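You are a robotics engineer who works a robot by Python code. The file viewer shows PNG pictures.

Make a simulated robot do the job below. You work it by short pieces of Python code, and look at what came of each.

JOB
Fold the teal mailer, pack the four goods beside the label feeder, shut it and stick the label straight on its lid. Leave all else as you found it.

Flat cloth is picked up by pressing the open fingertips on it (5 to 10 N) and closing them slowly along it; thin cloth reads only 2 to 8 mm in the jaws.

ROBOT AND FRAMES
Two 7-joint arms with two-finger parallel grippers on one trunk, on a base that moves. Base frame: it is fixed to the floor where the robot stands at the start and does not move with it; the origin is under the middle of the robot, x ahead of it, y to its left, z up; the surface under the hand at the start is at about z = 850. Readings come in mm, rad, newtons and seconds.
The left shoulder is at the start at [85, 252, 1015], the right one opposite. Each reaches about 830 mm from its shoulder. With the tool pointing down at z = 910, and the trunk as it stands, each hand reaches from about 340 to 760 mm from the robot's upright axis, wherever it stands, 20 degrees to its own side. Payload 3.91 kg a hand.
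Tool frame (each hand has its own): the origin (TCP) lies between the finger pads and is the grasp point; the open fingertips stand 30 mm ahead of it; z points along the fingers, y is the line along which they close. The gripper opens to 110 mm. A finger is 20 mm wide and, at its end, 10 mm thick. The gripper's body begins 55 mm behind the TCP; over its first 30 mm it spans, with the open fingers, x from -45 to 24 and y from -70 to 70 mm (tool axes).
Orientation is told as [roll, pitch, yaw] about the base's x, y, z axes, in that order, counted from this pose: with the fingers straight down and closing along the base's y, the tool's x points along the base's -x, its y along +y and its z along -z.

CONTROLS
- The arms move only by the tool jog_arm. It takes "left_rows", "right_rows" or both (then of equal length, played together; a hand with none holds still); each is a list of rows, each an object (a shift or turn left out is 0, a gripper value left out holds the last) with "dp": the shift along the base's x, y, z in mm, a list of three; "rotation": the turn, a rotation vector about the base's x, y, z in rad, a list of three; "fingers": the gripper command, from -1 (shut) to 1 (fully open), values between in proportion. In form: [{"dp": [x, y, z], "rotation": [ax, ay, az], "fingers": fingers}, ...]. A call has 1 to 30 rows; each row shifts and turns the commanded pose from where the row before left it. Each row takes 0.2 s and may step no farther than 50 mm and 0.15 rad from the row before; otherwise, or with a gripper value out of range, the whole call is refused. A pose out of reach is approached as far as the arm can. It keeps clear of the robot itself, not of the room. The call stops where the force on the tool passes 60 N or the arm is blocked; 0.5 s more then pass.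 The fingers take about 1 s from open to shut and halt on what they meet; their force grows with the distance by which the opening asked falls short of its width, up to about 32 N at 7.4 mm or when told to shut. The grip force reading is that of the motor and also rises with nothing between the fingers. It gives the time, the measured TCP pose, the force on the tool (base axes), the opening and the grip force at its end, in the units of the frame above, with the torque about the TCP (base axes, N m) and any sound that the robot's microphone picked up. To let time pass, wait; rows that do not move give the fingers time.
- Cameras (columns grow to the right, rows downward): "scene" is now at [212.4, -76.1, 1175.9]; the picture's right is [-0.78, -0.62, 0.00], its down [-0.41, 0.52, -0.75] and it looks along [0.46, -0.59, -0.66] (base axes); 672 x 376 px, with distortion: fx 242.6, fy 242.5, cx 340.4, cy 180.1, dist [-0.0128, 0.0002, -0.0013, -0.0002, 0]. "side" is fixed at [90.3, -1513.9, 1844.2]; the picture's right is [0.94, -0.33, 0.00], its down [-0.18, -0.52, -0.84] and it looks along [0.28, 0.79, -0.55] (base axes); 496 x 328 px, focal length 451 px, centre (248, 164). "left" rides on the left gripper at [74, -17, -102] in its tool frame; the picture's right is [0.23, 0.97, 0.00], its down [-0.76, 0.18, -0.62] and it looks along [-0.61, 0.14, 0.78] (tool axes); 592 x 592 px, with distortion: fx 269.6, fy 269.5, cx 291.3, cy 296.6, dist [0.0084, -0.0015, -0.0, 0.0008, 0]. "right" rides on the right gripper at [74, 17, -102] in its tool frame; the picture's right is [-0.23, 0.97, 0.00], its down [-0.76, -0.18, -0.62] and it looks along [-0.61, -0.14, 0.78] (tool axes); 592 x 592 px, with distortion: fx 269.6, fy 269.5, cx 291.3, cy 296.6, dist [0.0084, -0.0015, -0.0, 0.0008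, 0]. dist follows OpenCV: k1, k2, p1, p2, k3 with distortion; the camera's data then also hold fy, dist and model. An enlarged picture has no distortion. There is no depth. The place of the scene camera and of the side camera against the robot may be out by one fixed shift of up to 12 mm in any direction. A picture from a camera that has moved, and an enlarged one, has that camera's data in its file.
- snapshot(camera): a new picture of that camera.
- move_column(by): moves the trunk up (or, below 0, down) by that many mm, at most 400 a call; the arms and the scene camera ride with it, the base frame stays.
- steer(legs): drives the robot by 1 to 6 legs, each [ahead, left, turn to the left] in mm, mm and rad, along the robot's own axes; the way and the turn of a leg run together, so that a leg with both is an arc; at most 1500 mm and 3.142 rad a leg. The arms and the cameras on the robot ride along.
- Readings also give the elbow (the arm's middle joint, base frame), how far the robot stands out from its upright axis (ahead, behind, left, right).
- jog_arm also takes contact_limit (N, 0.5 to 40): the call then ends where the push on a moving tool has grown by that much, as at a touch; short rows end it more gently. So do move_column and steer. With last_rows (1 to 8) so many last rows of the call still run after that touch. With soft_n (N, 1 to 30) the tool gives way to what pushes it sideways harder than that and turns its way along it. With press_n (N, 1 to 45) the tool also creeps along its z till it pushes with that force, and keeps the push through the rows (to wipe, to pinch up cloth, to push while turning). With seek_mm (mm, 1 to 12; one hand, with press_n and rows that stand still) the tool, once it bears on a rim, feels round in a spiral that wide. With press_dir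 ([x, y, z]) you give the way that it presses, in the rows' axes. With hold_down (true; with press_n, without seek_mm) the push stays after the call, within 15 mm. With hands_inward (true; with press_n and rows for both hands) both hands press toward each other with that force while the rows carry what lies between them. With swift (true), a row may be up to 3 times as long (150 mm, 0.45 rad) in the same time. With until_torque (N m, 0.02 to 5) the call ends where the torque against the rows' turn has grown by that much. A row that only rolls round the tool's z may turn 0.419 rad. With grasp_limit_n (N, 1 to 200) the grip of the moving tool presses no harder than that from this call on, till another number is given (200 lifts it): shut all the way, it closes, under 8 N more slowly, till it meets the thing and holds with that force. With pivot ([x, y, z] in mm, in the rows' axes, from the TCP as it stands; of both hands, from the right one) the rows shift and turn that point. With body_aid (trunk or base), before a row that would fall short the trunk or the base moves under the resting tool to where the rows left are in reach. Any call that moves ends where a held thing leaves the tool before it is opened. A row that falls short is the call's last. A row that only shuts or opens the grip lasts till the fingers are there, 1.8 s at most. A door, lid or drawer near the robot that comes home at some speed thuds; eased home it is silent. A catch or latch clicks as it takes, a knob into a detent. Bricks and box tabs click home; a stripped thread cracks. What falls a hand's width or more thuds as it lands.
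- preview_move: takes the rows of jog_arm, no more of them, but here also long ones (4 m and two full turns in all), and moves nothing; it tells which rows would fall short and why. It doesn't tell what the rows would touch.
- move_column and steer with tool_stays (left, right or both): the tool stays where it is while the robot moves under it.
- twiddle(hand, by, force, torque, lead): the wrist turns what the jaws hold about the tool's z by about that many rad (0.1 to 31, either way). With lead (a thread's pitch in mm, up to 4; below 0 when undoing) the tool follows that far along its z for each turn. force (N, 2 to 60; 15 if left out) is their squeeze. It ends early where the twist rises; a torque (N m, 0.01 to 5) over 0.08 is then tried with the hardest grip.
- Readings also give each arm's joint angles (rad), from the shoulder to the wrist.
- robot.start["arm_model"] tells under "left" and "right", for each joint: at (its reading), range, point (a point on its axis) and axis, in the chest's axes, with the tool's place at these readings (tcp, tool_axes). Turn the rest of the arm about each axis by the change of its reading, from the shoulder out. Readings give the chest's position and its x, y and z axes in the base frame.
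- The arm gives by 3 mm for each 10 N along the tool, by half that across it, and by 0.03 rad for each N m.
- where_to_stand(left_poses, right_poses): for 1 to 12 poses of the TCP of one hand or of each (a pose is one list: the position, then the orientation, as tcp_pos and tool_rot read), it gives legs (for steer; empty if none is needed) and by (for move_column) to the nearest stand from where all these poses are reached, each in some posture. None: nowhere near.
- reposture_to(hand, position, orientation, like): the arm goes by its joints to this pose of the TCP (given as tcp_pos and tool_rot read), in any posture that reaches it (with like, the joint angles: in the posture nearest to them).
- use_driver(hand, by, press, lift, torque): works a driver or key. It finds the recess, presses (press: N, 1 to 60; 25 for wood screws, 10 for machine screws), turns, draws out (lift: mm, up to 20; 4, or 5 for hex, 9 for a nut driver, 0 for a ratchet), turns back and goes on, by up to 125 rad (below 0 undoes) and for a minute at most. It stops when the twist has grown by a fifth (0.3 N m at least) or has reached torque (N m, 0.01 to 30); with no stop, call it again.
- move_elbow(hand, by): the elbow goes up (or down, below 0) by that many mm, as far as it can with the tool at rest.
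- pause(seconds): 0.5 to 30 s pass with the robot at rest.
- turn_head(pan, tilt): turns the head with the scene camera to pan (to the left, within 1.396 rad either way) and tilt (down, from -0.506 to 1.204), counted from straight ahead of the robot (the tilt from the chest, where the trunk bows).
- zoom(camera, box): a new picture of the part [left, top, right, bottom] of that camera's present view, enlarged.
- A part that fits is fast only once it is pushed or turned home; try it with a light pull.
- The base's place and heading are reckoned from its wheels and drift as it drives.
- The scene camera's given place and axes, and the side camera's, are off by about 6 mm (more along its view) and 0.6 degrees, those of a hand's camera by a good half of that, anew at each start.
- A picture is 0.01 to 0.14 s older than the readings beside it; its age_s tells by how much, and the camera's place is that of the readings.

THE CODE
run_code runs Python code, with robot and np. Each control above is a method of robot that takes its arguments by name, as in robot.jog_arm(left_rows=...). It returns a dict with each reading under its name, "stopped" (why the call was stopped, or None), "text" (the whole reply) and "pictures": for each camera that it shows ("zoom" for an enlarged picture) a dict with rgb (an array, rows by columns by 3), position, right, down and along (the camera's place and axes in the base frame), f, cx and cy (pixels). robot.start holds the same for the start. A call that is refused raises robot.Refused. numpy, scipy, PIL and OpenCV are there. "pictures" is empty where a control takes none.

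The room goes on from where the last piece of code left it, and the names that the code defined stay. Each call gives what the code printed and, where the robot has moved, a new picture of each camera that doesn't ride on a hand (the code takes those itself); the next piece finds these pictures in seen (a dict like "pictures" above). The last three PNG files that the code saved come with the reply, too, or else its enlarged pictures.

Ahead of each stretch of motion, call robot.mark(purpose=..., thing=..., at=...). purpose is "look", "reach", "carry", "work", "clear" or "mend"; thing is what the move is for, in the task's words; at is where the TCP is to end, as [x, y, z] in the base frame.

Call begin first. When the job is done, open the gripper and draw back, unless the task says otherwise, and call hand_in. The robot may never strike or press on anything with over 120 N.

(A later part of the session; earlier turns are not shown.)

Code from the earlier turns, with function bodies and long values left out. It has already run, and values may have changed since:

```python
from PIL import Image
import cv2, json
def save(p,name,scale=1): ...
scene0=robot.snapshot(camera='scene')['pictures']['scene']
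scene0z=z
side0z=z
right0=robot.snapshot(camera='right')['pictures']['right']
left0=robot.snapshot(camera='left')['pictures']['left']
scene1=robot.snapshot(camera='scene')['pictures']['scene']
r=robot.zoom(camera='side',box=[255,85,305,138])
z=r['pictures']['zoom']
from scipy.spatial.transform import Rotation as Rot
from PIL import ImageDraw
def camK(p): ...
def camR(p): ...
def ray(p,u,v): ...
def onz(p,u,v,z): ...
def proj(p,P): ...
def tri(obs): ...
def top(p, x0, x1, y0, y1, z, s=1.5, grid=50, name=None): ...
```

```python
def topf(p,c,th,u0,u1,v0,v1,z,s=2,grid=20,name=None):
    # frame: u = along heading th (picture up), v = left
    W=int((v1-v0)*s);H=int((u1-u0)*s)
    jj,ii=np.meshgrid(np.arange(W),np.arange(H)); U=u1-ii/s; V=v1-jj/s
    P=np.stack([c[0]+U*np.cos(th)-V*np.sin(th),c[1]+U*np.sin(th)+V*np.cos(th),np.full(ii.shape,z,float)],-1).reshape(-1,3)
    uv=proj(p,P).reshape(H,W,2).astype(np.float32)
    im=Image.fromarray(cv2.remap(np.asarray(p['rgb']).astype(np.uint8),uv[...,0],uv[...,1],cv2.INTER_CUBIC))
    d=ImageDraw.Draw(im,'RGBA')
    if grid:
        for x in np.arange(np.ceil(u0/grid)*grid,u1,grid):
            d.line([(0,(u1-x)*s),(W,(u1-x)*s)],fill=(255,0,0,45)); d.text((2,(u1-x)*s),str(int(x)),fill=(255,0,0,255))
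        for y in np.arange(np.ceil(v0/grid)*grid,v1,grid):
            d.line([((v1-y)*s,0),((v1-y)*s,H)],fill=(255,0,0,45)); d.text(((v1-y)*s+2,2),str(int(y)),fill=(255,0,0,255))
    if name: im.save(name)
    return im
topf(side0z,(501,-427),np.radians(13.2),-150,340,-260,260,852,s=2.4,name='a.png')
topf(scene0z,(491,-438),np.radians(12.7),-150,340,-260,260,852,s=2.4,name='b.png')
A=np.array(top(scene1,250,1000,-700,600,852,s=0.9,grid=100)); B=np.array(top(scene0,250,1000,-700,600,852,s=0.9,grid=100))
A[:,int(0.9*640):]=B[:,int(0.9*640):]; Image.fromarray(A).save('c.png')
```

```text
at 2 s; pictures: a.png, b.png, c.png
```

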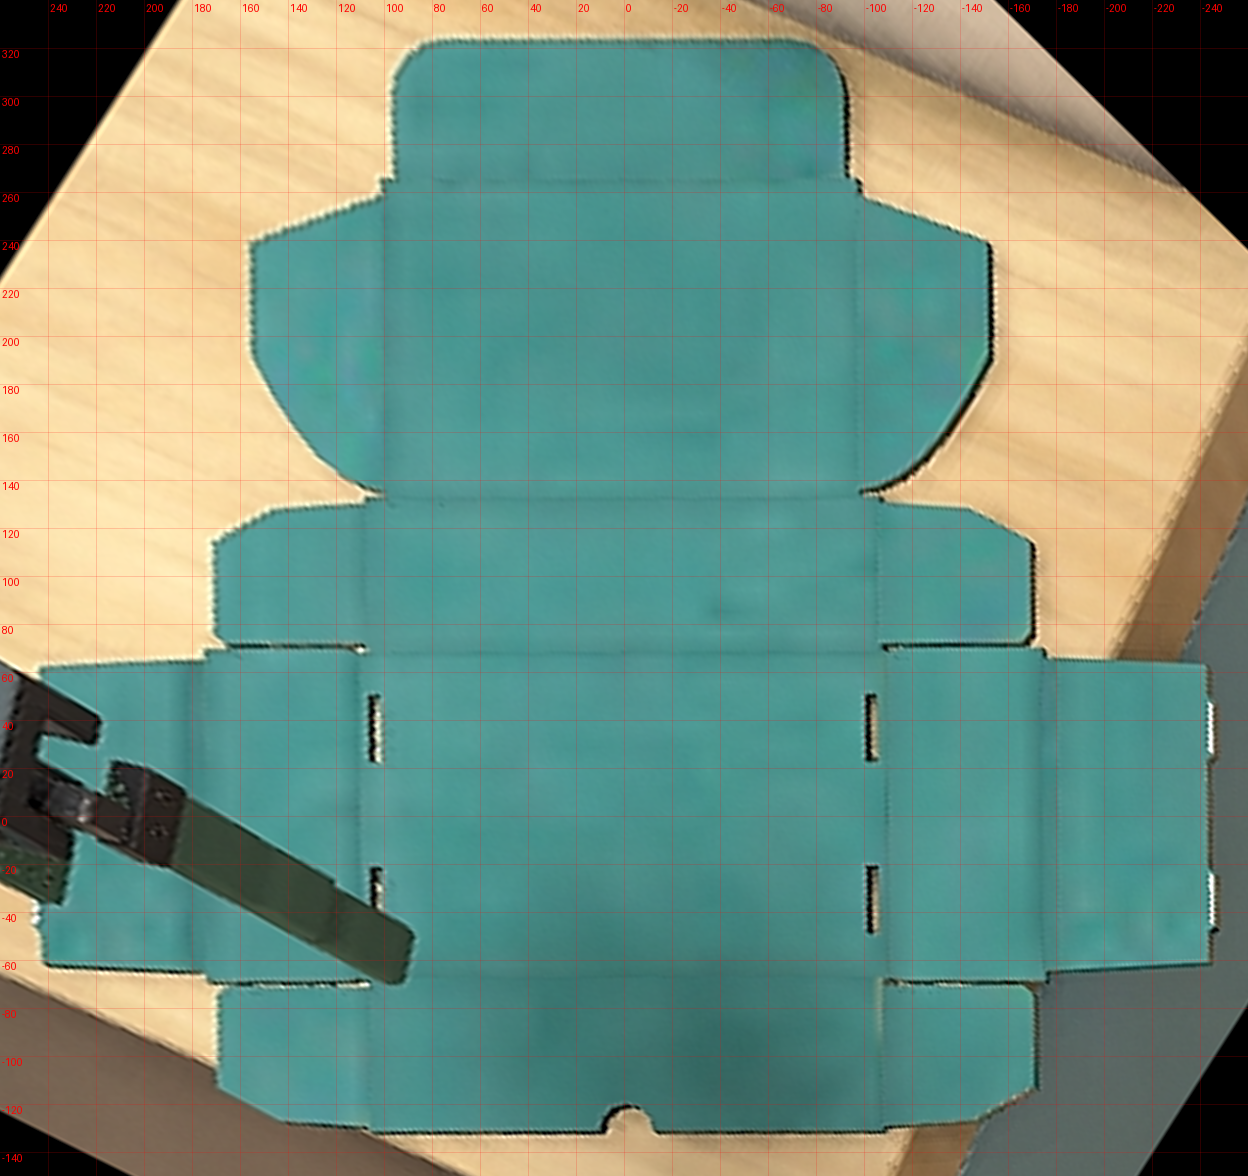

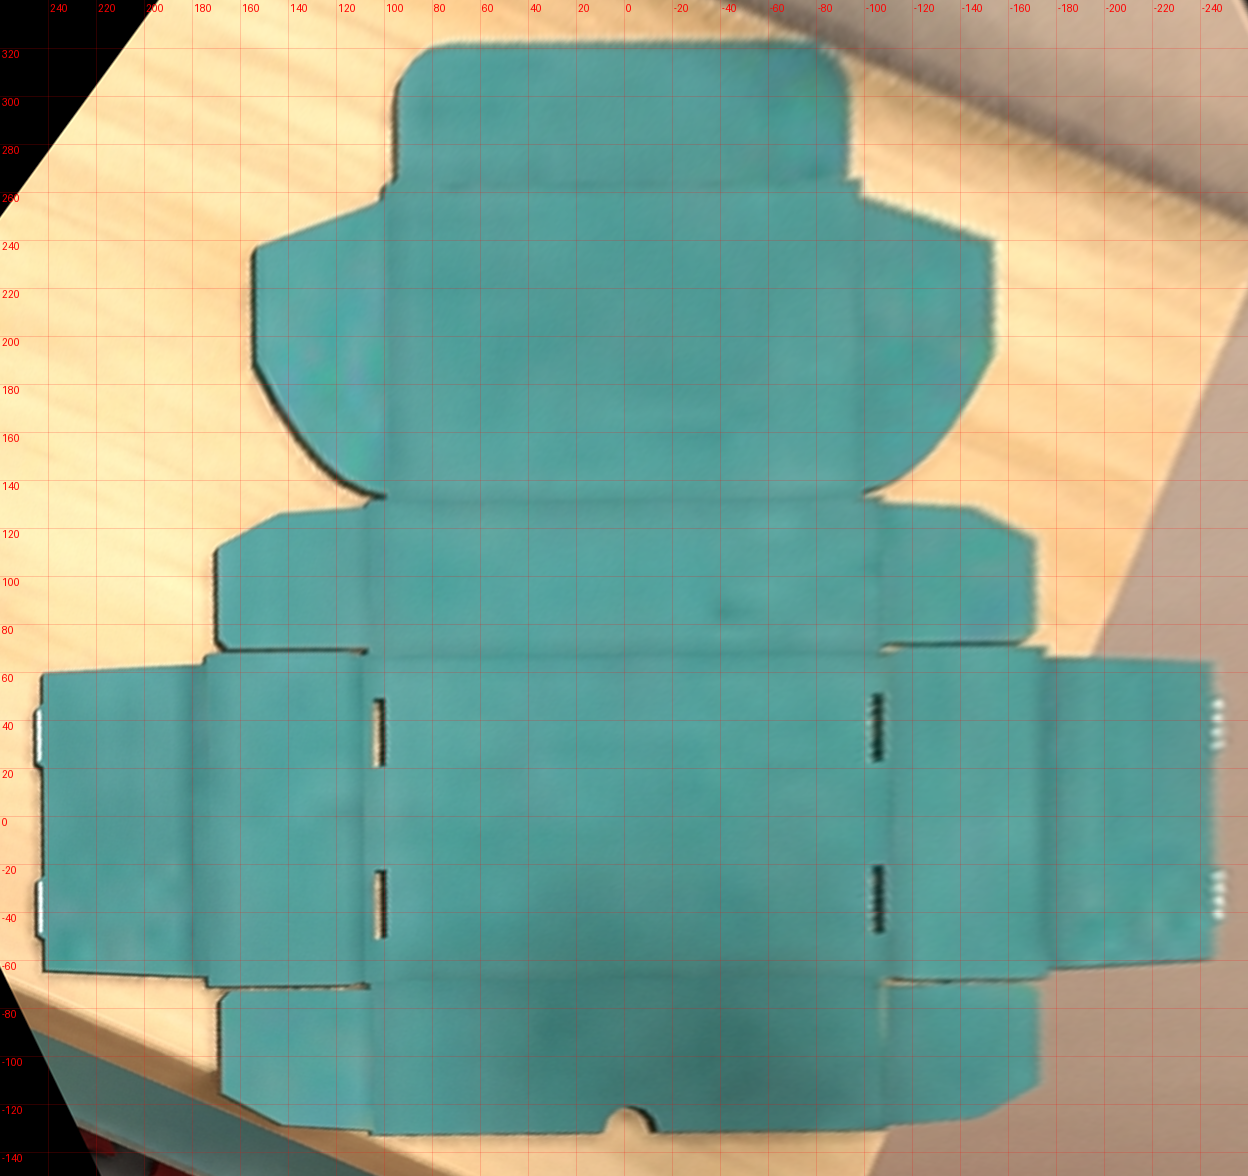

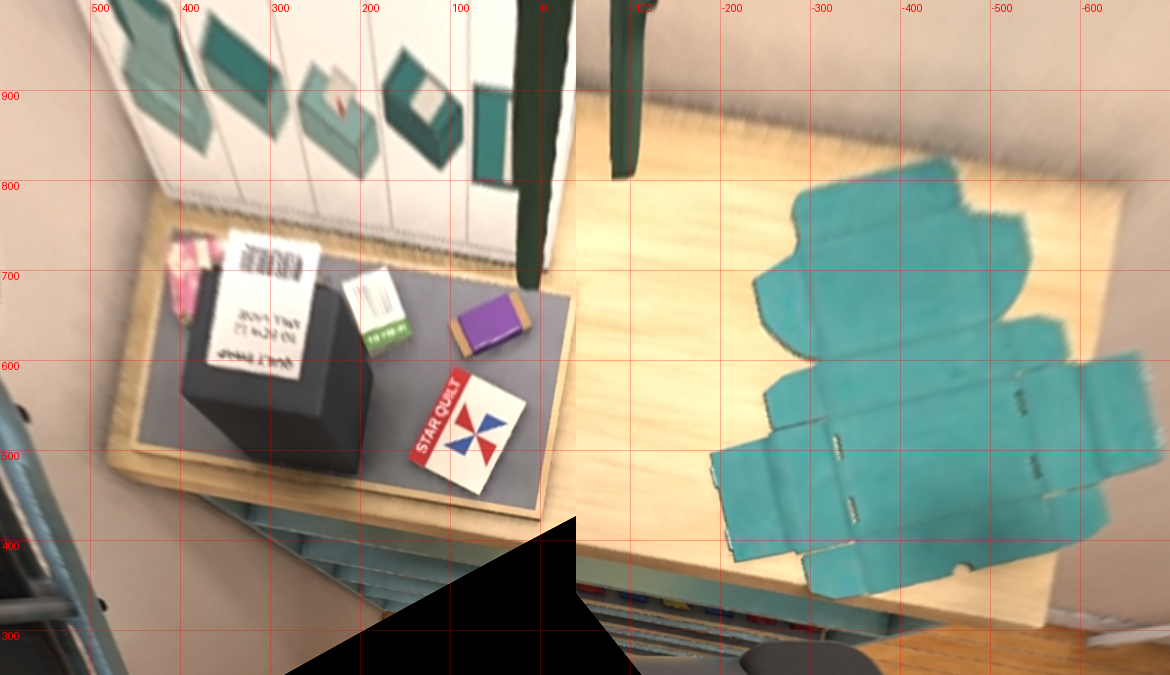

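```python
r=robot.zoom(camera='side',box=[160,110,290,220]); zs=r['pictures']['zoom']; save(zs,'a.png',2.4)
r=robot.zoom(camera='right',box=[340,190,540,350]); z=r['pictures']['zoom']; save(z,'b.png',1.5)
r=robot.zoom(camera='scene',box=[420,0,672,260]); z=r['pictures']['zoom']; save(z,'c.png',2)
```

```text
at 2 s; pictures: a.png, b.png, c.png
```

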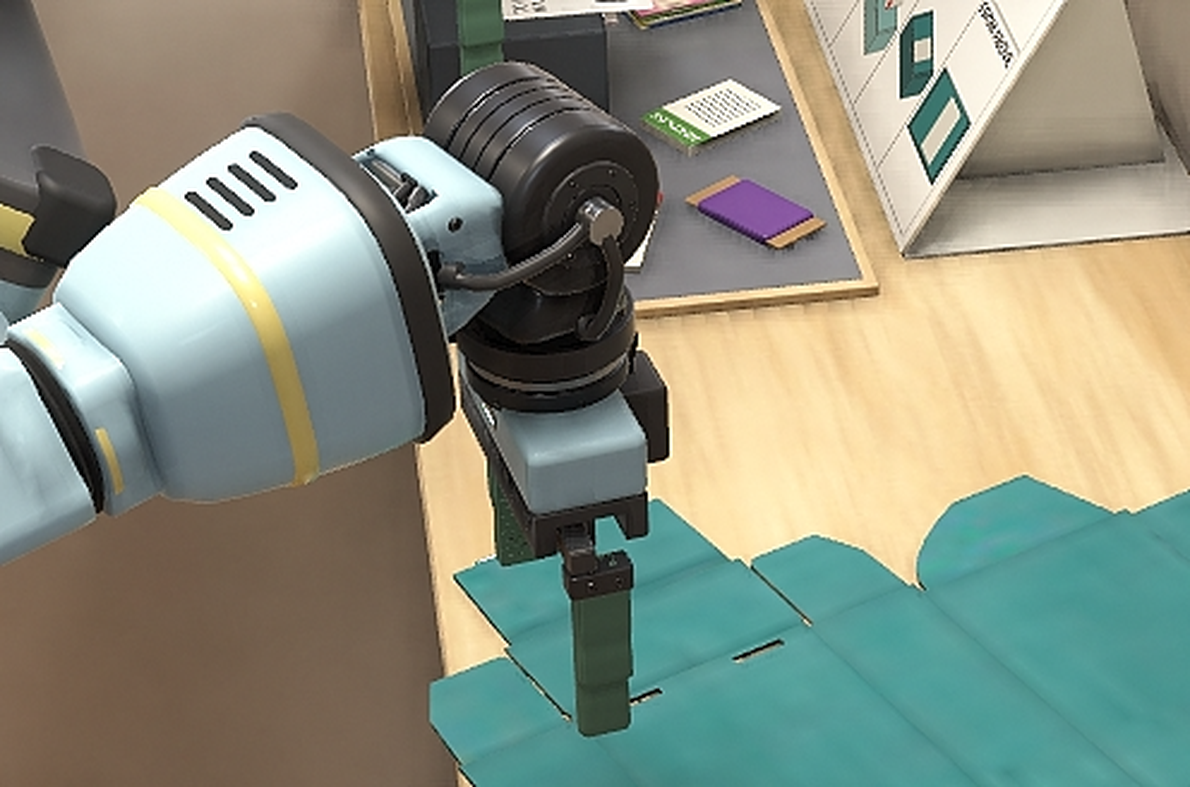

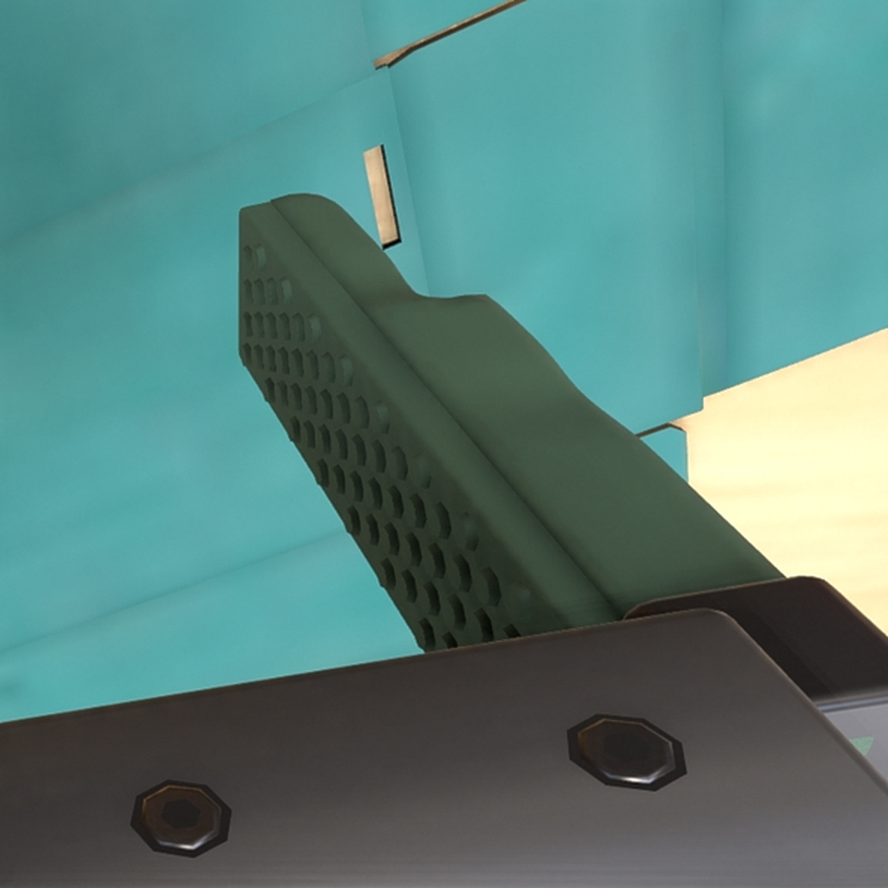

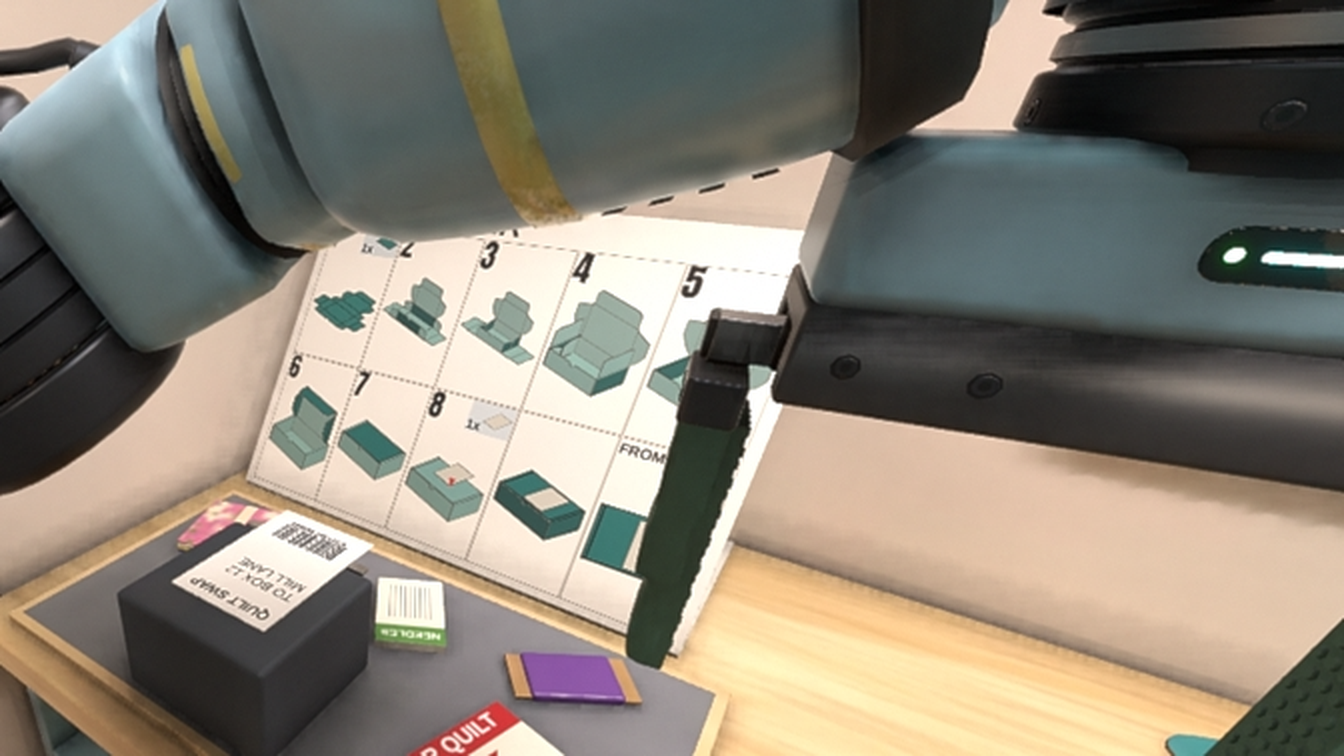

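```python
R0=np.diag([-1.,1.,-1.]); D=np.radians
def Rz(a): return Rot.from_rotvec([0,0,a]).as_matrix()
def rpy2R(r): return Rot.from_euler('xyz',r).as_matrix()@R0
def R2rpy(R): return Rot.from_matrix(R@R0.T).as_euler('xyz')
def unit(v): v=np.array(v,float); return v/np.linalg.norm(v)
def Rzx(z,x):
    z=unit(z); x=np.array(x,float); x=unit(x-z*(x@z)); return np.stack([x,np.cross(z,x),z],1)
S={'r':robot.start}
def upd(r):
    if 'left_tcp_pos' in r: S['r']=r
    return r
def pose(h): r=S['r']; return np.array(r[h+'_tcp_pos'],float),rpy2R(r[h+'_tool_rot'])
def brief(r):
    upd(r); print('t',r['time_s'],'stopped:',r['stopped'])
    for h in('left','right'):
        print(' ',h,r[h+'_tcp_pos'],r[h+'_tool_rot'],'F',r[h+'_force'],'T',r[h+'_ft_torque'],'w',r[h+'_width'],'g',r[h+'_grip_force'],'el',r[h+'_elbow'],'q',np.round(r[h+'_joint angles'],2).tolist())
    known=('time_s','left_','right_','trunk travel','robot x','stands out','chest','head pan')
    for l in r['text'].split('\n'):
        if not l.startswith(known): print('  >',l)
    return r
def interp(A,B,n):
    rv=Rot.from_matrix(B[1]@A[1].T).as_rotvec()
    return [(A[0]+(B[0]-A[0])*k/n,Rot.from_rotvec(rv*k/n).as_matrix()@A[1]) for k in range(1,n+1)]
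def dense(P0,wps,step=45,rstep=0.14):
    # wps: (p,R[,opening mm or None[,step]])
    out=[];A=P0
    for w in wps:
        st=w[3] if len(w)>3 else step
        n=int(max(1,np.ceil(np.linalg.norm(w[0]-A[0])/st-1e-6),np.ceil(Rot.from_matrix(w[1]@A[1].T).magnitude()/rstep-1e-6)))
        for q in interp(A,w,n): out.append((q[0],q[1],w[2] if len(w)>2 else None))
        A=w
    return out
def fing(w): return float(np.clip(w/55.-1,-1,1))
def torows(P0,seq):
    rows=[];A=P0
    for q in seq:
        r={'dp':(q[0]-A[0]).tolist(),'rotation':Rot.from_matrix(q[1]@A[1].T).as_rotvec().tolist()}
        if len(q)>2 and q[2] is not None: r['fingers']=fing(q[2])
        rows.append(r);A=q
    return rows
# ---------- blank model
def mir(P,su,sv): return [(su*a,sv*b) for a,b in P]
PAN={'base':(None,None,[(-67.5,-109.5),(67.5,-109.5),(67.5,109.5),(-67.5,109.5)]),
 'front':('base',('u',-67.5,-1),[(-67.5,-107),(-132,-107),(-132,107),(-67.5,107)]),
 'back':('base',('u',67.5,1),[(67.5,-107),(132.5,-107),(132.5,107),(67.5,107)]),
 'lid':('back',('u',132.5,1),[(132.5,-99),(264.5,-99),(264.5,99),(132.5,99)]),
 'tuck':('lid',('u',264.5,1),[(264.5,-94),(305,-94),(318,-88),(323.5,-76),(323.5,76),(318,88),(305,94),(264.5,94)])}
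for s,n in((1,'L'),(-1,'R')):
    ear=[(71,107),(71,166),(76,171),(114,171),(128,145),(130,107)]
    PAN['wing'+n]=('lid',('v',99*s,s),mir([(134,99),(139,115),(152,130),(190,154),(239,154),(258,99)],1,s))
    PAN['eB'+n]=('back',('v',107*s,s),mir(ear,1,s)); PAN['eF'+n]=('front',('v',107*s,s),mir(ear,-1,s))
    PAN['side'+n]=('base',('v',109.5*s,s),mir([(-69,109.5),(-69,175),(69,175),(69,109.5)],1,s))
    PAN['strip'+n]=('side'+n,('v',175*s,s),mir([(-65,175),(-65,181.3),(65,181.3),(65,175)],1,s))
    PAN['in'+n]=('strip'+n,('v',181.3*s,s),mir([(-65,181.3),(-62,244),(62,244),(65,181.3)],1,s))
def panT(ang):
    T={'base':np.eye(4)}
    for n,(par,h,_) in PAN.items():
        if par is None: continue
        a=D(ang.get(n,0)); ax=np.array([0,-h[2],0.]) if h[0]=='u' else np.array([h[2],0,0.]); p=np.array([h[1],0,0.]) if h[0]=='u' else np.array([0,h[1],0.])
        M=np.eye(4); M[:3,:3]=Rot.from_rotvec(ax*a).as_matrix(); M[:3,3]=p-M[:3,:3]@p; T[n]=T[par]@M
    return T
def polys(ang):
    T=panT(ang); return {n:(T[n]@np.array([[a,b,0,1] for a,b in PAN[n][2]]).T).T[:,:3] for n in PAN}
def B2W(B,p): return np.array(p,float)@Rz(B[3]).T+np.array(B[:3])
def W2B(B,p): return (np.array(p,float)-np.array(B[:3]))@Rz(B[3])
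HB=D(-10.0); BENCH=(301,-558,850,HB)
def tipose(B,tip,z,x,off=(0,0,30)):
    # pose whose tool point 'off' sits at 'tip' (frame B), tool axes given in frame B
    R=Rz(B[3])@Rzx(z,x); return B2W(B,tip)-R@np.array(off,float),R
B0=(484,-438,851,D(12.9))
STAND=B2W(BENCH,[-455,130,0]); print(STAND, W2B(BENCH,B0[:3]))
def asif(P): # pose as if the robot stood at STAND
    return Rz(-HB)@(P[0]-np.array([STAND[0],STAND[1],0])),Rz(-HB)@P[1]
B1=tuple(B2W(BENCH,[48,65,1]))+(HB,)
t=D(30); Lh=lambda B:tipose(B,[0,20,1],[np.sin(t),0,-np.cos(t)],[-1,0,0],(10,0,30))
print(robot.preview_move(left_rows=torows(pose('left'),[asif(Lh(B0)),asif(Lh(B1))]))['text'])
for xx in([-1,0,0],[0,0,-1],[0,0,1],[1,0,0]):
    seq=[asif(tipose(B1,[67.5+100*np.cos(D(a))+14*np.sin(D(a)),-86,100*np.sin(D(a))-14*np.cos(D(a))],[0,1,0],xx)) for a in(0,30,60,90,120)]
    print(xx,robot.preview_move(right_rows=torows(pose('right'),seq))['text'])
```

```text
[-124.51326452 -350.96507127  850.        ] [159.38203748 149.95454687   1.        ]
every row is in reach
[-1, 0, 0] right hand would fall short: row 1, 2, 3, 4, 5 (row 1: joint 1, 5 at its end (1 is at the shoulder); short by 75.0 mm and 0.244 rad; another posture of the arm reaches the last pose; with body_aid the robot looks for a place from which the rows are in reach)
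[0, 0, -1] right hand would fall short: row 1, 2, 3, 4, 5 (row 1: joint 1, 5 at its end (1 is at the shoulder); short by 89.0 mm and 0.384 rad; another posture of the arm reaches the last pose; with body_aid the robot looks for a place from which the rows are in reach)
[0, 0, 1] right hand would fall short: row 1, 2, 3, 4, 5 (row 1: joint 1, 5 at its end (1 is at the shoulder); short by 78.0 mm and 0.349 rad; another posture of the arm reaches the last pose; with body_aid the robot looks for a place from which the rows are in reach)
[1, 0, 0] right hand would fall short: row 1, 2, 3, 4, 5 (row 1: joint 5, 6 at its end (1 is at the shoulder); short by 260.0 mm and 1.693 rad; another posture of the arm reaches the last pose; with body_aid the robot looks for a place from which the rows are in reach)
at 2 s; pictures: scene, side
```

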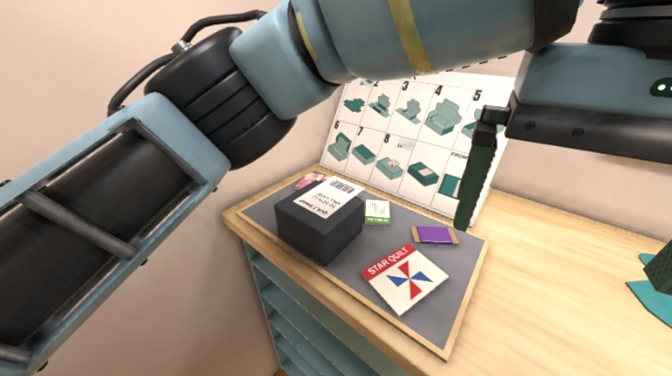

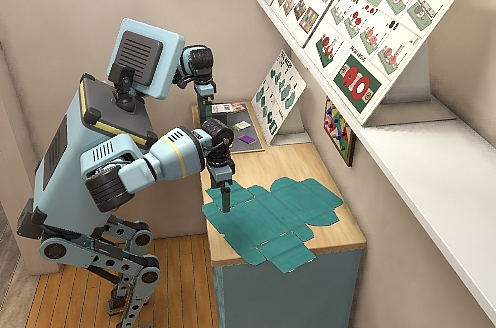

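```python
from scipy.optimize import least_squares
AM=robot.start['arm_model']
for h in AM:
    for k in('at','range','point','axis','tcp','tool_axes'): AM[h][k]=np.array(AM[h][k],float)
def chest(r=None):
    r=r or S['r']; return np.array(r['chest position'],float),np.array(r['chest axes'],float).T
def rod(a,t):
    K=np.array([[0,-a[2],a[1]],[a[2],0,-a[0]],[-a[1],a[0],0]]); return np.eye(3)+np.sin(t)*K+(1-np.cos(t))*K@K
def fk(h,q,ch=None,full=False):
    m=AM[h]; c,C=ch or chest(); R=C.copy(); t=c.copy(); pts=[];axs=[]
    for i in range(7):
        p=R@m['point'][i]+t; a=R@unit(m['axis'][i]); pts.append(p); axs.append(a)
        Q=rod(a,q[i]-m['at'][i]); R=Q@R; t=Q@(t-p)+p
    P=R@m['tcp']+t; T=R@m['tool_axes'].T
    return (P,T,np.array(pts),np.array(axs)) if full else (P,T)
for h in('left','right'):
    P,T,pts,axs=fk(h,S['r'][h+'_joint angles'],full=True); print(h,P.round(1),R2rpy(T).round(3),pts.round(0).tolist())
def ik(h,P,q0,ch=None,iters=60,center=0.0):
    m=AM[h]; q=np.array(q0,float); lo,hi=m['range'][:,0]+0.02,m['range'][:,1]-0.02; mid=(lo+hi)/2; half=(hi-lo)/2
    for it in range(iters):
        p,T,pts,axs=fk(h,q,ch,True); e=np.r_[(P[0]-p)/300,Rot.from_matrix(P[1]@T.T).as_rotvec()]
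        J=np.vstack([np.cross(axs,p-pts).T/300,axs.T]); Wt=np.ones(7)
        for _ in range(3):
            Jw=J*Wt; Ji=Jw.T@np.linalg.inv(Jw@Jw.T+1e-4*np.eye(6)); dq=Ji@e
            if center and it<iters-8: g=-center*((q-mid)/half)**5*Wt; dq+=g-Ji@(Jw@g)
            bad=((q<=lo+1e-6)&(dq<0))|((q>=hi-1e-6)&(dq>0))
            if not (bad&(Wt>0)).any(): break
            Wt[bad]=0
        n=np.abs(dq).max(); dq*=min(1,0.3/max(n,1e-9)); q=np.clip(q+dq,lo,hi)
        if n<1e-4: break
    p,T,pts,axs=fk(h,q,ch,True)
    return q,np.linalg.norm(P[0]-p)+300*Rot.from_matrix(P[1]@T.T).magnitude(),pts
def sols(h,P,ch=None,n=40,seed=0):
    rg=np.random.default_rng(seed); out=[]; m=AM[h]
    for _ in range(n):
        q,e,pts=ik(h,P,rg.uniform(m['range'][:,0],m['range'][:,1]),ch,iters=80,center=0.3)
        if e<2 and not any(np.abs(q-o[0]).max()<0.4 for o in out): out.append((q,pts))
    for q,pts in out: print('  ',q.round(2).tolist(),'elbow',pts[3].round(0),'wrist',pts[5].round(0))
    return out
print('lid bar'); _=sols('right',asif(tipose(B1,[167,-86,-14],[0,1,0],[-1,0,0])))
print('lid bar, x up'); _=sols('right',asif(tipose(B1,[167,-86,-14],[0,1,0],[0,0,1])))
print('front'); _=sols('right',asif(tipose(B1,[-118,-60,-20],[1,0,-1],[-1,0,0])))
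print('down'); _=sols('right',asif(tipose(B1,[0,-60,0],[0,0,-1],[-1,0,0])))
print('left hold'); _=sols('left',asif(Lh(B1)))
```

```text
left [ 430.7  -24.4 1082. ] [0.002 0.    0.   ] [[84.0, 182.0, 1015.0], [84.0, 252.0, 1015.0], [179.0, 259.0, 1047.0], [397.0, 249.0, 1133.0], [427.0, 164.0, 1183.0], [431.0, -25.0, 1272.0], [431.0, -25.0, 1217.0]]
right [ 353.  -482.9 1039.9] [ 0. -0.  0.] [[84.0, -182.0, 1015.0], [84.0, -252.0, 1015.0], [68.0, -340.0, 1059.0], [57.0, -547.0, 1170.0], [155.0, -544.0, 1199.0], [353.0, -483.0, 1230.0], [353.0, -483.0, 1175.0]]
lid bar
   [2.12, -0.03, 2.39, 0.67, -0.93, -1.99, -0.58] elbow [ 416. -263.  975.] wrist [ 670. -371.  837.]
   [2.08, 0.46, -2.21, 0.68, -2.57, -1.47, -0.49] elbow [ 390. -378.  966.] wrist [ 670. -371.  837.]
   [1.56, 0.29, -0.25, 0.68, 1.95, -1.64, 0.04] elbow [ 363. -339.  853.] wrist [ 670. -371.  837.]
   [1.97, 0.51, -1.82, 0.68, 0.22, 1.42, 2.77] elbow [ 381. -388.  943.] wrist [ 670. -371.  837.]
   [2.13, -0.03, 2.4, 0.68, 2.21, 1.98, 2.56] elbow [ 416. -264.  975.] wrist [ 670. -371.  837.]
lid bar, x up
   [1.76, 0.5, -1.18, 0.68, -0.35, 1.43, -1.75] elbow [ 368. -386.  901.] wrist [ 670. -371.  837.]
   [2.12, -0.03, 2.39, 0.67, -0.93, -1.99, 0.99] elbow [ 416. -263.  975.] wrist [ 670. -371.  837.]
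   [1.65, 0.43, -0.77, 0.68, -0.72, 1.5, -1.64] elbow [ 364. -371.  876.] wrist [ 670. -371.  837.]
   [2.08, 0.46, -2.21, 0.68, -2.57, -1.47, 1.09] elbow [ 390. -378.  966.] wrist [ 670. -371.  837.]
   [1.57, 0.29, -0.26, 0.68, 1.95, -1.64, 1.61] elbow [ 363. -339.  853.] wrist [ 670. -371.  837.]
front
down
   [2.34, 0.57, -1.61, 1.82, -1.43, 1.59, -1.9] elbow [ 377. -407. 1061.] wrist [ 503. -125. 1071.]
   [2.31, 0.57, -1.57, 1.82, 1.7, -1.61, 1.25] elbow [ 378. -407. 1054.] wrist [ 503. -125. 1071.]
left hold
   [2.41, 0.12, -1.69, 1.84, -1.9, 1.5, -1.39] elbow [ 410.  261. 1087.] wrist [ 402.  -45. 1048.]
   [2.34, 0.12, -1.62, 1.84, 1.19, -1.58, 1.73] elbow [ 414.  263. 1066.] wrist [ 402.  -45. 1047.]
at 2 s; pictures: none, as the robot has not moved
```

```python
def goto_leg(x,y,th):
    x0,y0,t0=S['r']['robot x, y, heading']; d=th-t0
    v=Rz(-t0-d/2)@np.array([x-x0,y-y0,0]); k=1 if abs(d)<1e-6 else (d/2)/np.sin(d/2)
    return [float(v[0]*k),float(v[1]*k),float(d)]
STAND=B2W(BENCH,[-415,130,0]); leg=goto_leg(STAND[0],STAND[1],HB); print(STAND,leg)
robot.mark(purpose='reach',thing='teal mailer',at=B2W((STAND[0],STAND[1],0,HB),[430,-24,1082]).round().tolist())
brief(robot.turn_head(pan=-0.05,tilt=0.8))
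r=brief(robot.steer(legs=[leg])); print(r['robot x, y, heading'])
```

```text
[ -85.1209544  -357.91099838  850.        ] [-55.28452981903857, -364.37032627926294, -0.17453292519943295]
t 3.3 stopped: None
  left [431.2, -23.8, 1082.1] [0.0, -0.002, -0.001] F [0.2, -0.7, -0.8] T [-0.02, 0.01, 0.0] w 110.0 g 0.1 el [395.1, 246.9, 1134.0] q [2.5, 0.07, -1.16, 1.48, -1.25, 2.01, -1.59]
  right [354.1, -483.2, 1039.1] [0.0, 0.0, -0.002] F [-0.4, 0.1, 0.4] T [0.0, 0.02, 0.01] w 109.9 g 0.1 el [58.0, -544.1, 1170.3] q [0.98, 2.06, -0.05, 1.93, 2.12, -1.72, 0.3]
t 7.2 stopped: None
  left [332.3, -454.6, 1081.0] [0.002, -0.001, -0.17] F [-0.5, 0.0, 0.1] T [-0.01, 0.02, 0.0] w 110.0 g 0.0 el [346.2, -178.8, 1132.7] q [2.5, 0.07, -1.16, 1.48, -1.25, 2.01, -1.59]
  right [178.8, -891.4, 1039.9] [0.0, -0.001, -0.17] F [-0.1, 0.3, 0.6] T [-0.02, 0.01, 0.0] w 109.9 g 0.0 el [-125.2, -903.4, 1170.0] q [0.98, 2.06, -0.05, 1.93, 2.12, -1.72, 0.3]
[-89.0, -353.1, -0.167]
at 7 s; pictures: scene, side
```

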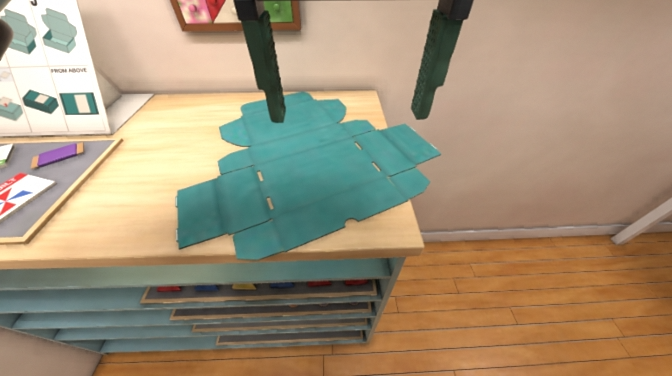

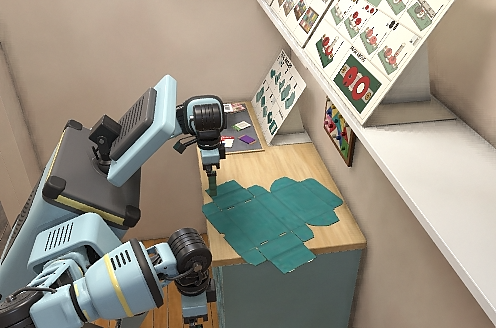

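```python
def snap(c): return robot.snapshot(camera=c)['pictures'][c]
def zm(c,box): return robot.zoom(camera=c,box=[int(b) for b in box])['pictures']['zoom']
def overlay(p,B,ang,name=None,scale=2,extra=(),only=None,bench=True,col=(255,255,0,200)):
    im=Image.fromarray(np.asarray(p['rgb']).astype(np.uint8)); im=im.resize((int(im.width*scale),int(im.height*scale)),Image.LANCZOS); d=ImageDraw.Draw(im,'RGBA')
    def line(P,c,closed=True):
        P=np.array(P,float); P=np.vstack([P,P[:1]]) if closed else P
        Q=np.vstack([np.linspace(P[i],P[i+1],6) for i in range(len(P)-1)]); uv=(proj(p,Q)+0.5)*scale
        for i in range(len(uv)-1):
            if uv[i].min()>-5e3 and uv[i+1].min()>-5e3: d.line([tuple(uv[i]),tuple(uv[i+1])],fill=c,width=1)
    if B is not None:
        for n,P in polys(ang).items():
            if only is None or n in only: line(B2W(B,P),col)
    if bench: line(B2W(BENCH,[[0,500,0],[0,0,0],[490,0,0]]),(255,0,255,200),False)
    for P in extra: line(P,(255,0,0,220),False)
    if name: im.save(name)
    return im
def fingerlines(h):
    p,R=pose(h); w=S['r'][h+'_width']/2; out=[]
    for s in(1,-1):
        for y in(w,w+10): out.append(np.array([[10,s*y,-20],[10,s*y,30],[-10,s*y,30],[-10,s*y,-20]])@R.T+p)
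    return out
zs1=zm('scene',[160,60,460,280]); overlay(zs1,B0,{},'a.png',extra=fingerlines('left'))
l1=snap('left'); overlay(l1,B0,{},'b.png',extra=fingerlines('left'))
zf=zm('scene',[20,70,130,135]); save(zf,'c.png',1.5)
```

```text
at 7 s; pictures: a.png, b.png, c.png
```

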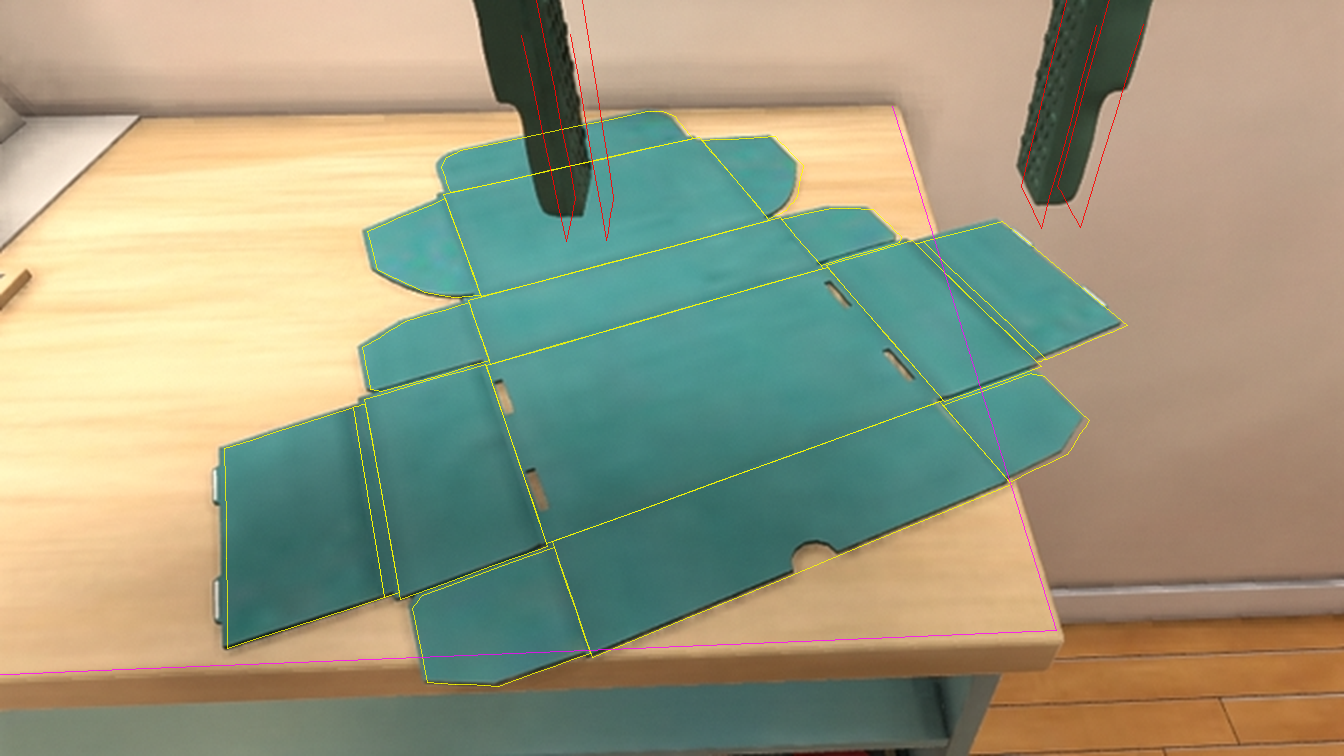

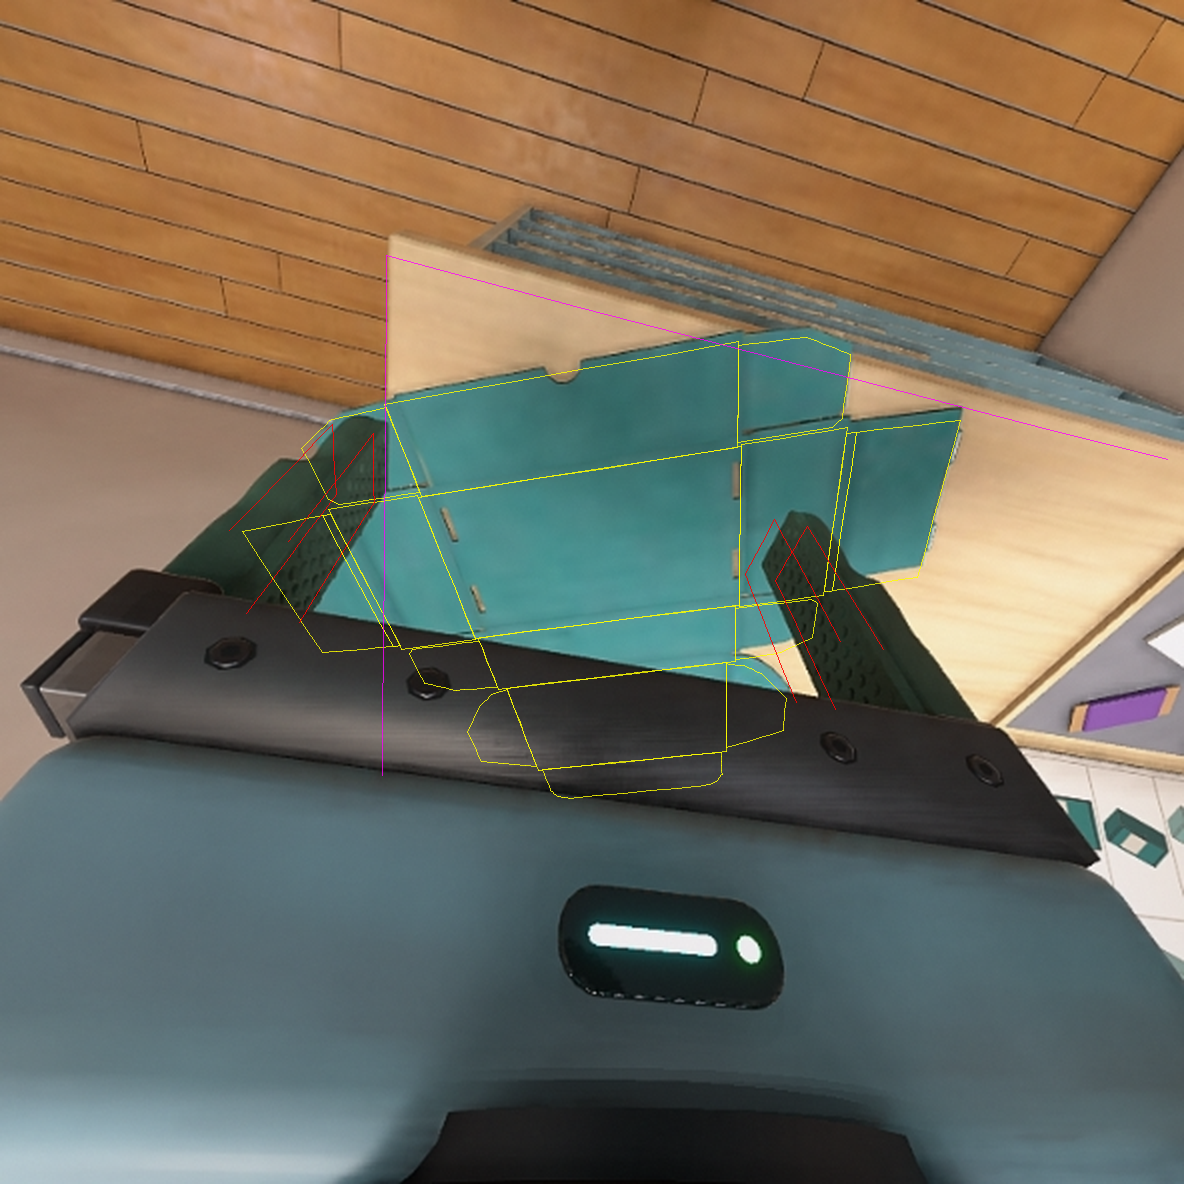

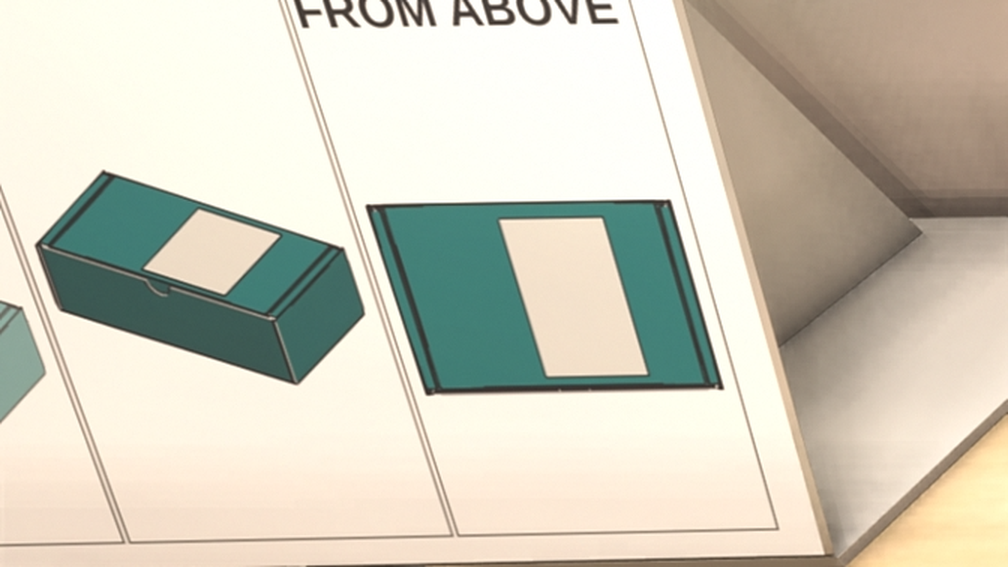

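```python
from scipy.ndimage import map_coordinates, gaussian_filter
def teal(p):
    a=np.asarray(p['rgb']).astype(float); return np.minimum(a[...,1],a[...,2])-a[...,0]
# free edges of flat blank (a,b,outward normal)
ED=[]
for s in(1,-1):
    ED+=[((-132,20*s),(-132,102*s),(-1,0)),((323.5,0),(323.5,68*s),(1,0)),((270,94*s),(300,94*s),(0,s)),((195,154*s),(234,154*s),(0,s)),
         ((80,171*s),(110,171*s),(0,s)),((-80,171*s),(-110,171*s),(0,s)),((-16,244*s),(16,244*s),(0,s)),((65,186*s),(62.2,240*s),(1,0)),((-65,186*s),(-62.2,240*s),(-1,0)),
         ((130,112*s),(128.2,141*s),(1,0)),((-130,112*s),(-128.2,141*s),(-1,0)),((256.5,103*s),(240.5,150*s),(0.945,0.326*s))]
def edgeobs(p,B,rng=12,show=None):
    t=gaussian_filter(teal(p),0.6); a=np.asarray(p['rgb']).astype(float); H,W=t.shape; obs=[]
    for A_,B_,n in ED:
        for k in np.linspace(0,1,7):
            P=np.r_[np.array(A_)*(1-k)+np.array(B_)*k,0]; n3=np.r_[n,0.]; tg=np.r_[np.array(B_)-np.array(A_),0]; tg=unit(tg)
            ss=np.arange(-rng,rng,0.2); uv=proj(p,B2W(B,P+ss[:,None]*n3))
            if uv.min()<2 or uv[:,0].max()>W-3 or uv[:,1].max()>H-3: continue
            v=map_coordinates(t,[uv[:,1],uv[:,0]],order=1); R_=map_coordinates(a[...,0],[uv[:,1],uv[:,0]],order=1)
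            if v[:5].mean()<30 or v[-5:].mean()>-10 or R_[-5:].mean()<110: continue
            i=np.argmax(v<0.45*v[:5].mean())
            if R_[min(i+25,len(R_)-1)]<100: continue
            obs.append((P,tg,uv[i]))
    return obs
def edgeres(p,B,obs):
    P=np.array([o[0] for o in obs]); T=np.array([o[1] for o in obs]); U=np.array([o[2] for o in obs])
    a=proj(p,B2W(B,P)); b=proj(p,B2W(B,P+T)); d=b-a; d/=np.linalg.norm(d,axis=1)[:,None]
    return d[:,0]*(U-a)[:,1]-d[:,1]*(U-a)[:,0]
def fitflat(p,B,rng=12):
    for rg in(rng,6,4):
        obs=edgeobs(p,B,rg)
        s=least_squares(lambda x:edgeres(p,(x[0],x[1],x[2],x[3]/300),obs),[B[0],B[1],B[2],B[3]*300],loss='soft_l1',f_scale=0.5); B=(s.x[0],s.x[1],s.x[2],s.x[3]/300)
    return B,obs,np.median(np.abs(s.fun))
pics={'scene0z':scene0z,'side0z':side0z,'right0':right0,'left0':left0,'zs1':zs1,'l1':l1}; OBS={}
for k,p in pics.items():
    Bi={'side0z':(501,-427,852,D(13.2)),'scene0z':(491,-438,852,D(12.7)),'l1':(477,-440,851,D(13))}.get(k,B0)
    try:
        B,obs,e=fitflat(p,Bi); OBS[k]=obs; print(k,np.round(B[:3],1),round(np.degrees(B[3]),2),len(obs),round(e,2))
    except Exception as ex: print(k,ex)
zl=zm('left',[360,230,480,350]); overlay(zl,None,{},'a.png',1.5,extra=fingerlines('left'),bench=False)
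zl2=zm('left',[110,180,230,300]); overlay(zl2,None,{},'b.png',1.5,extra=fingerlines('left'),bench=False)
zh=zm('scene',[240,40,460,164]); overlay(zh,None,{},'c.png',2,extra=fingerlines('left'),bench=False)
```

```text
scene0z [ 493.6 -442.2  849.2] 13.25 161 0.18
side0z [ 504.3 -418.8  845.2] 13.38 130 0.24
right0 [ 488.7 -437.1  842.8] 13.54 57 0.17
code13:26: RuntimeWarning: invalid value encountered in divide
  a=proj(p,B2W(B,P)); b=proj(p,B2W(B,P+T)); d=b-a; d/=np.linalg.norm(d,axis=1)[:,None]
left0 [ 480.8 -445.7  837.1] 13.15 36 0.23
zs1 [ 487.5 -435.7  849.2] 13.23 161 0.23
l1 [ 482.2 -433.   839.5] 13.28 54 0.25
at 7 s; pictures: a.png, b.png, c.png
```

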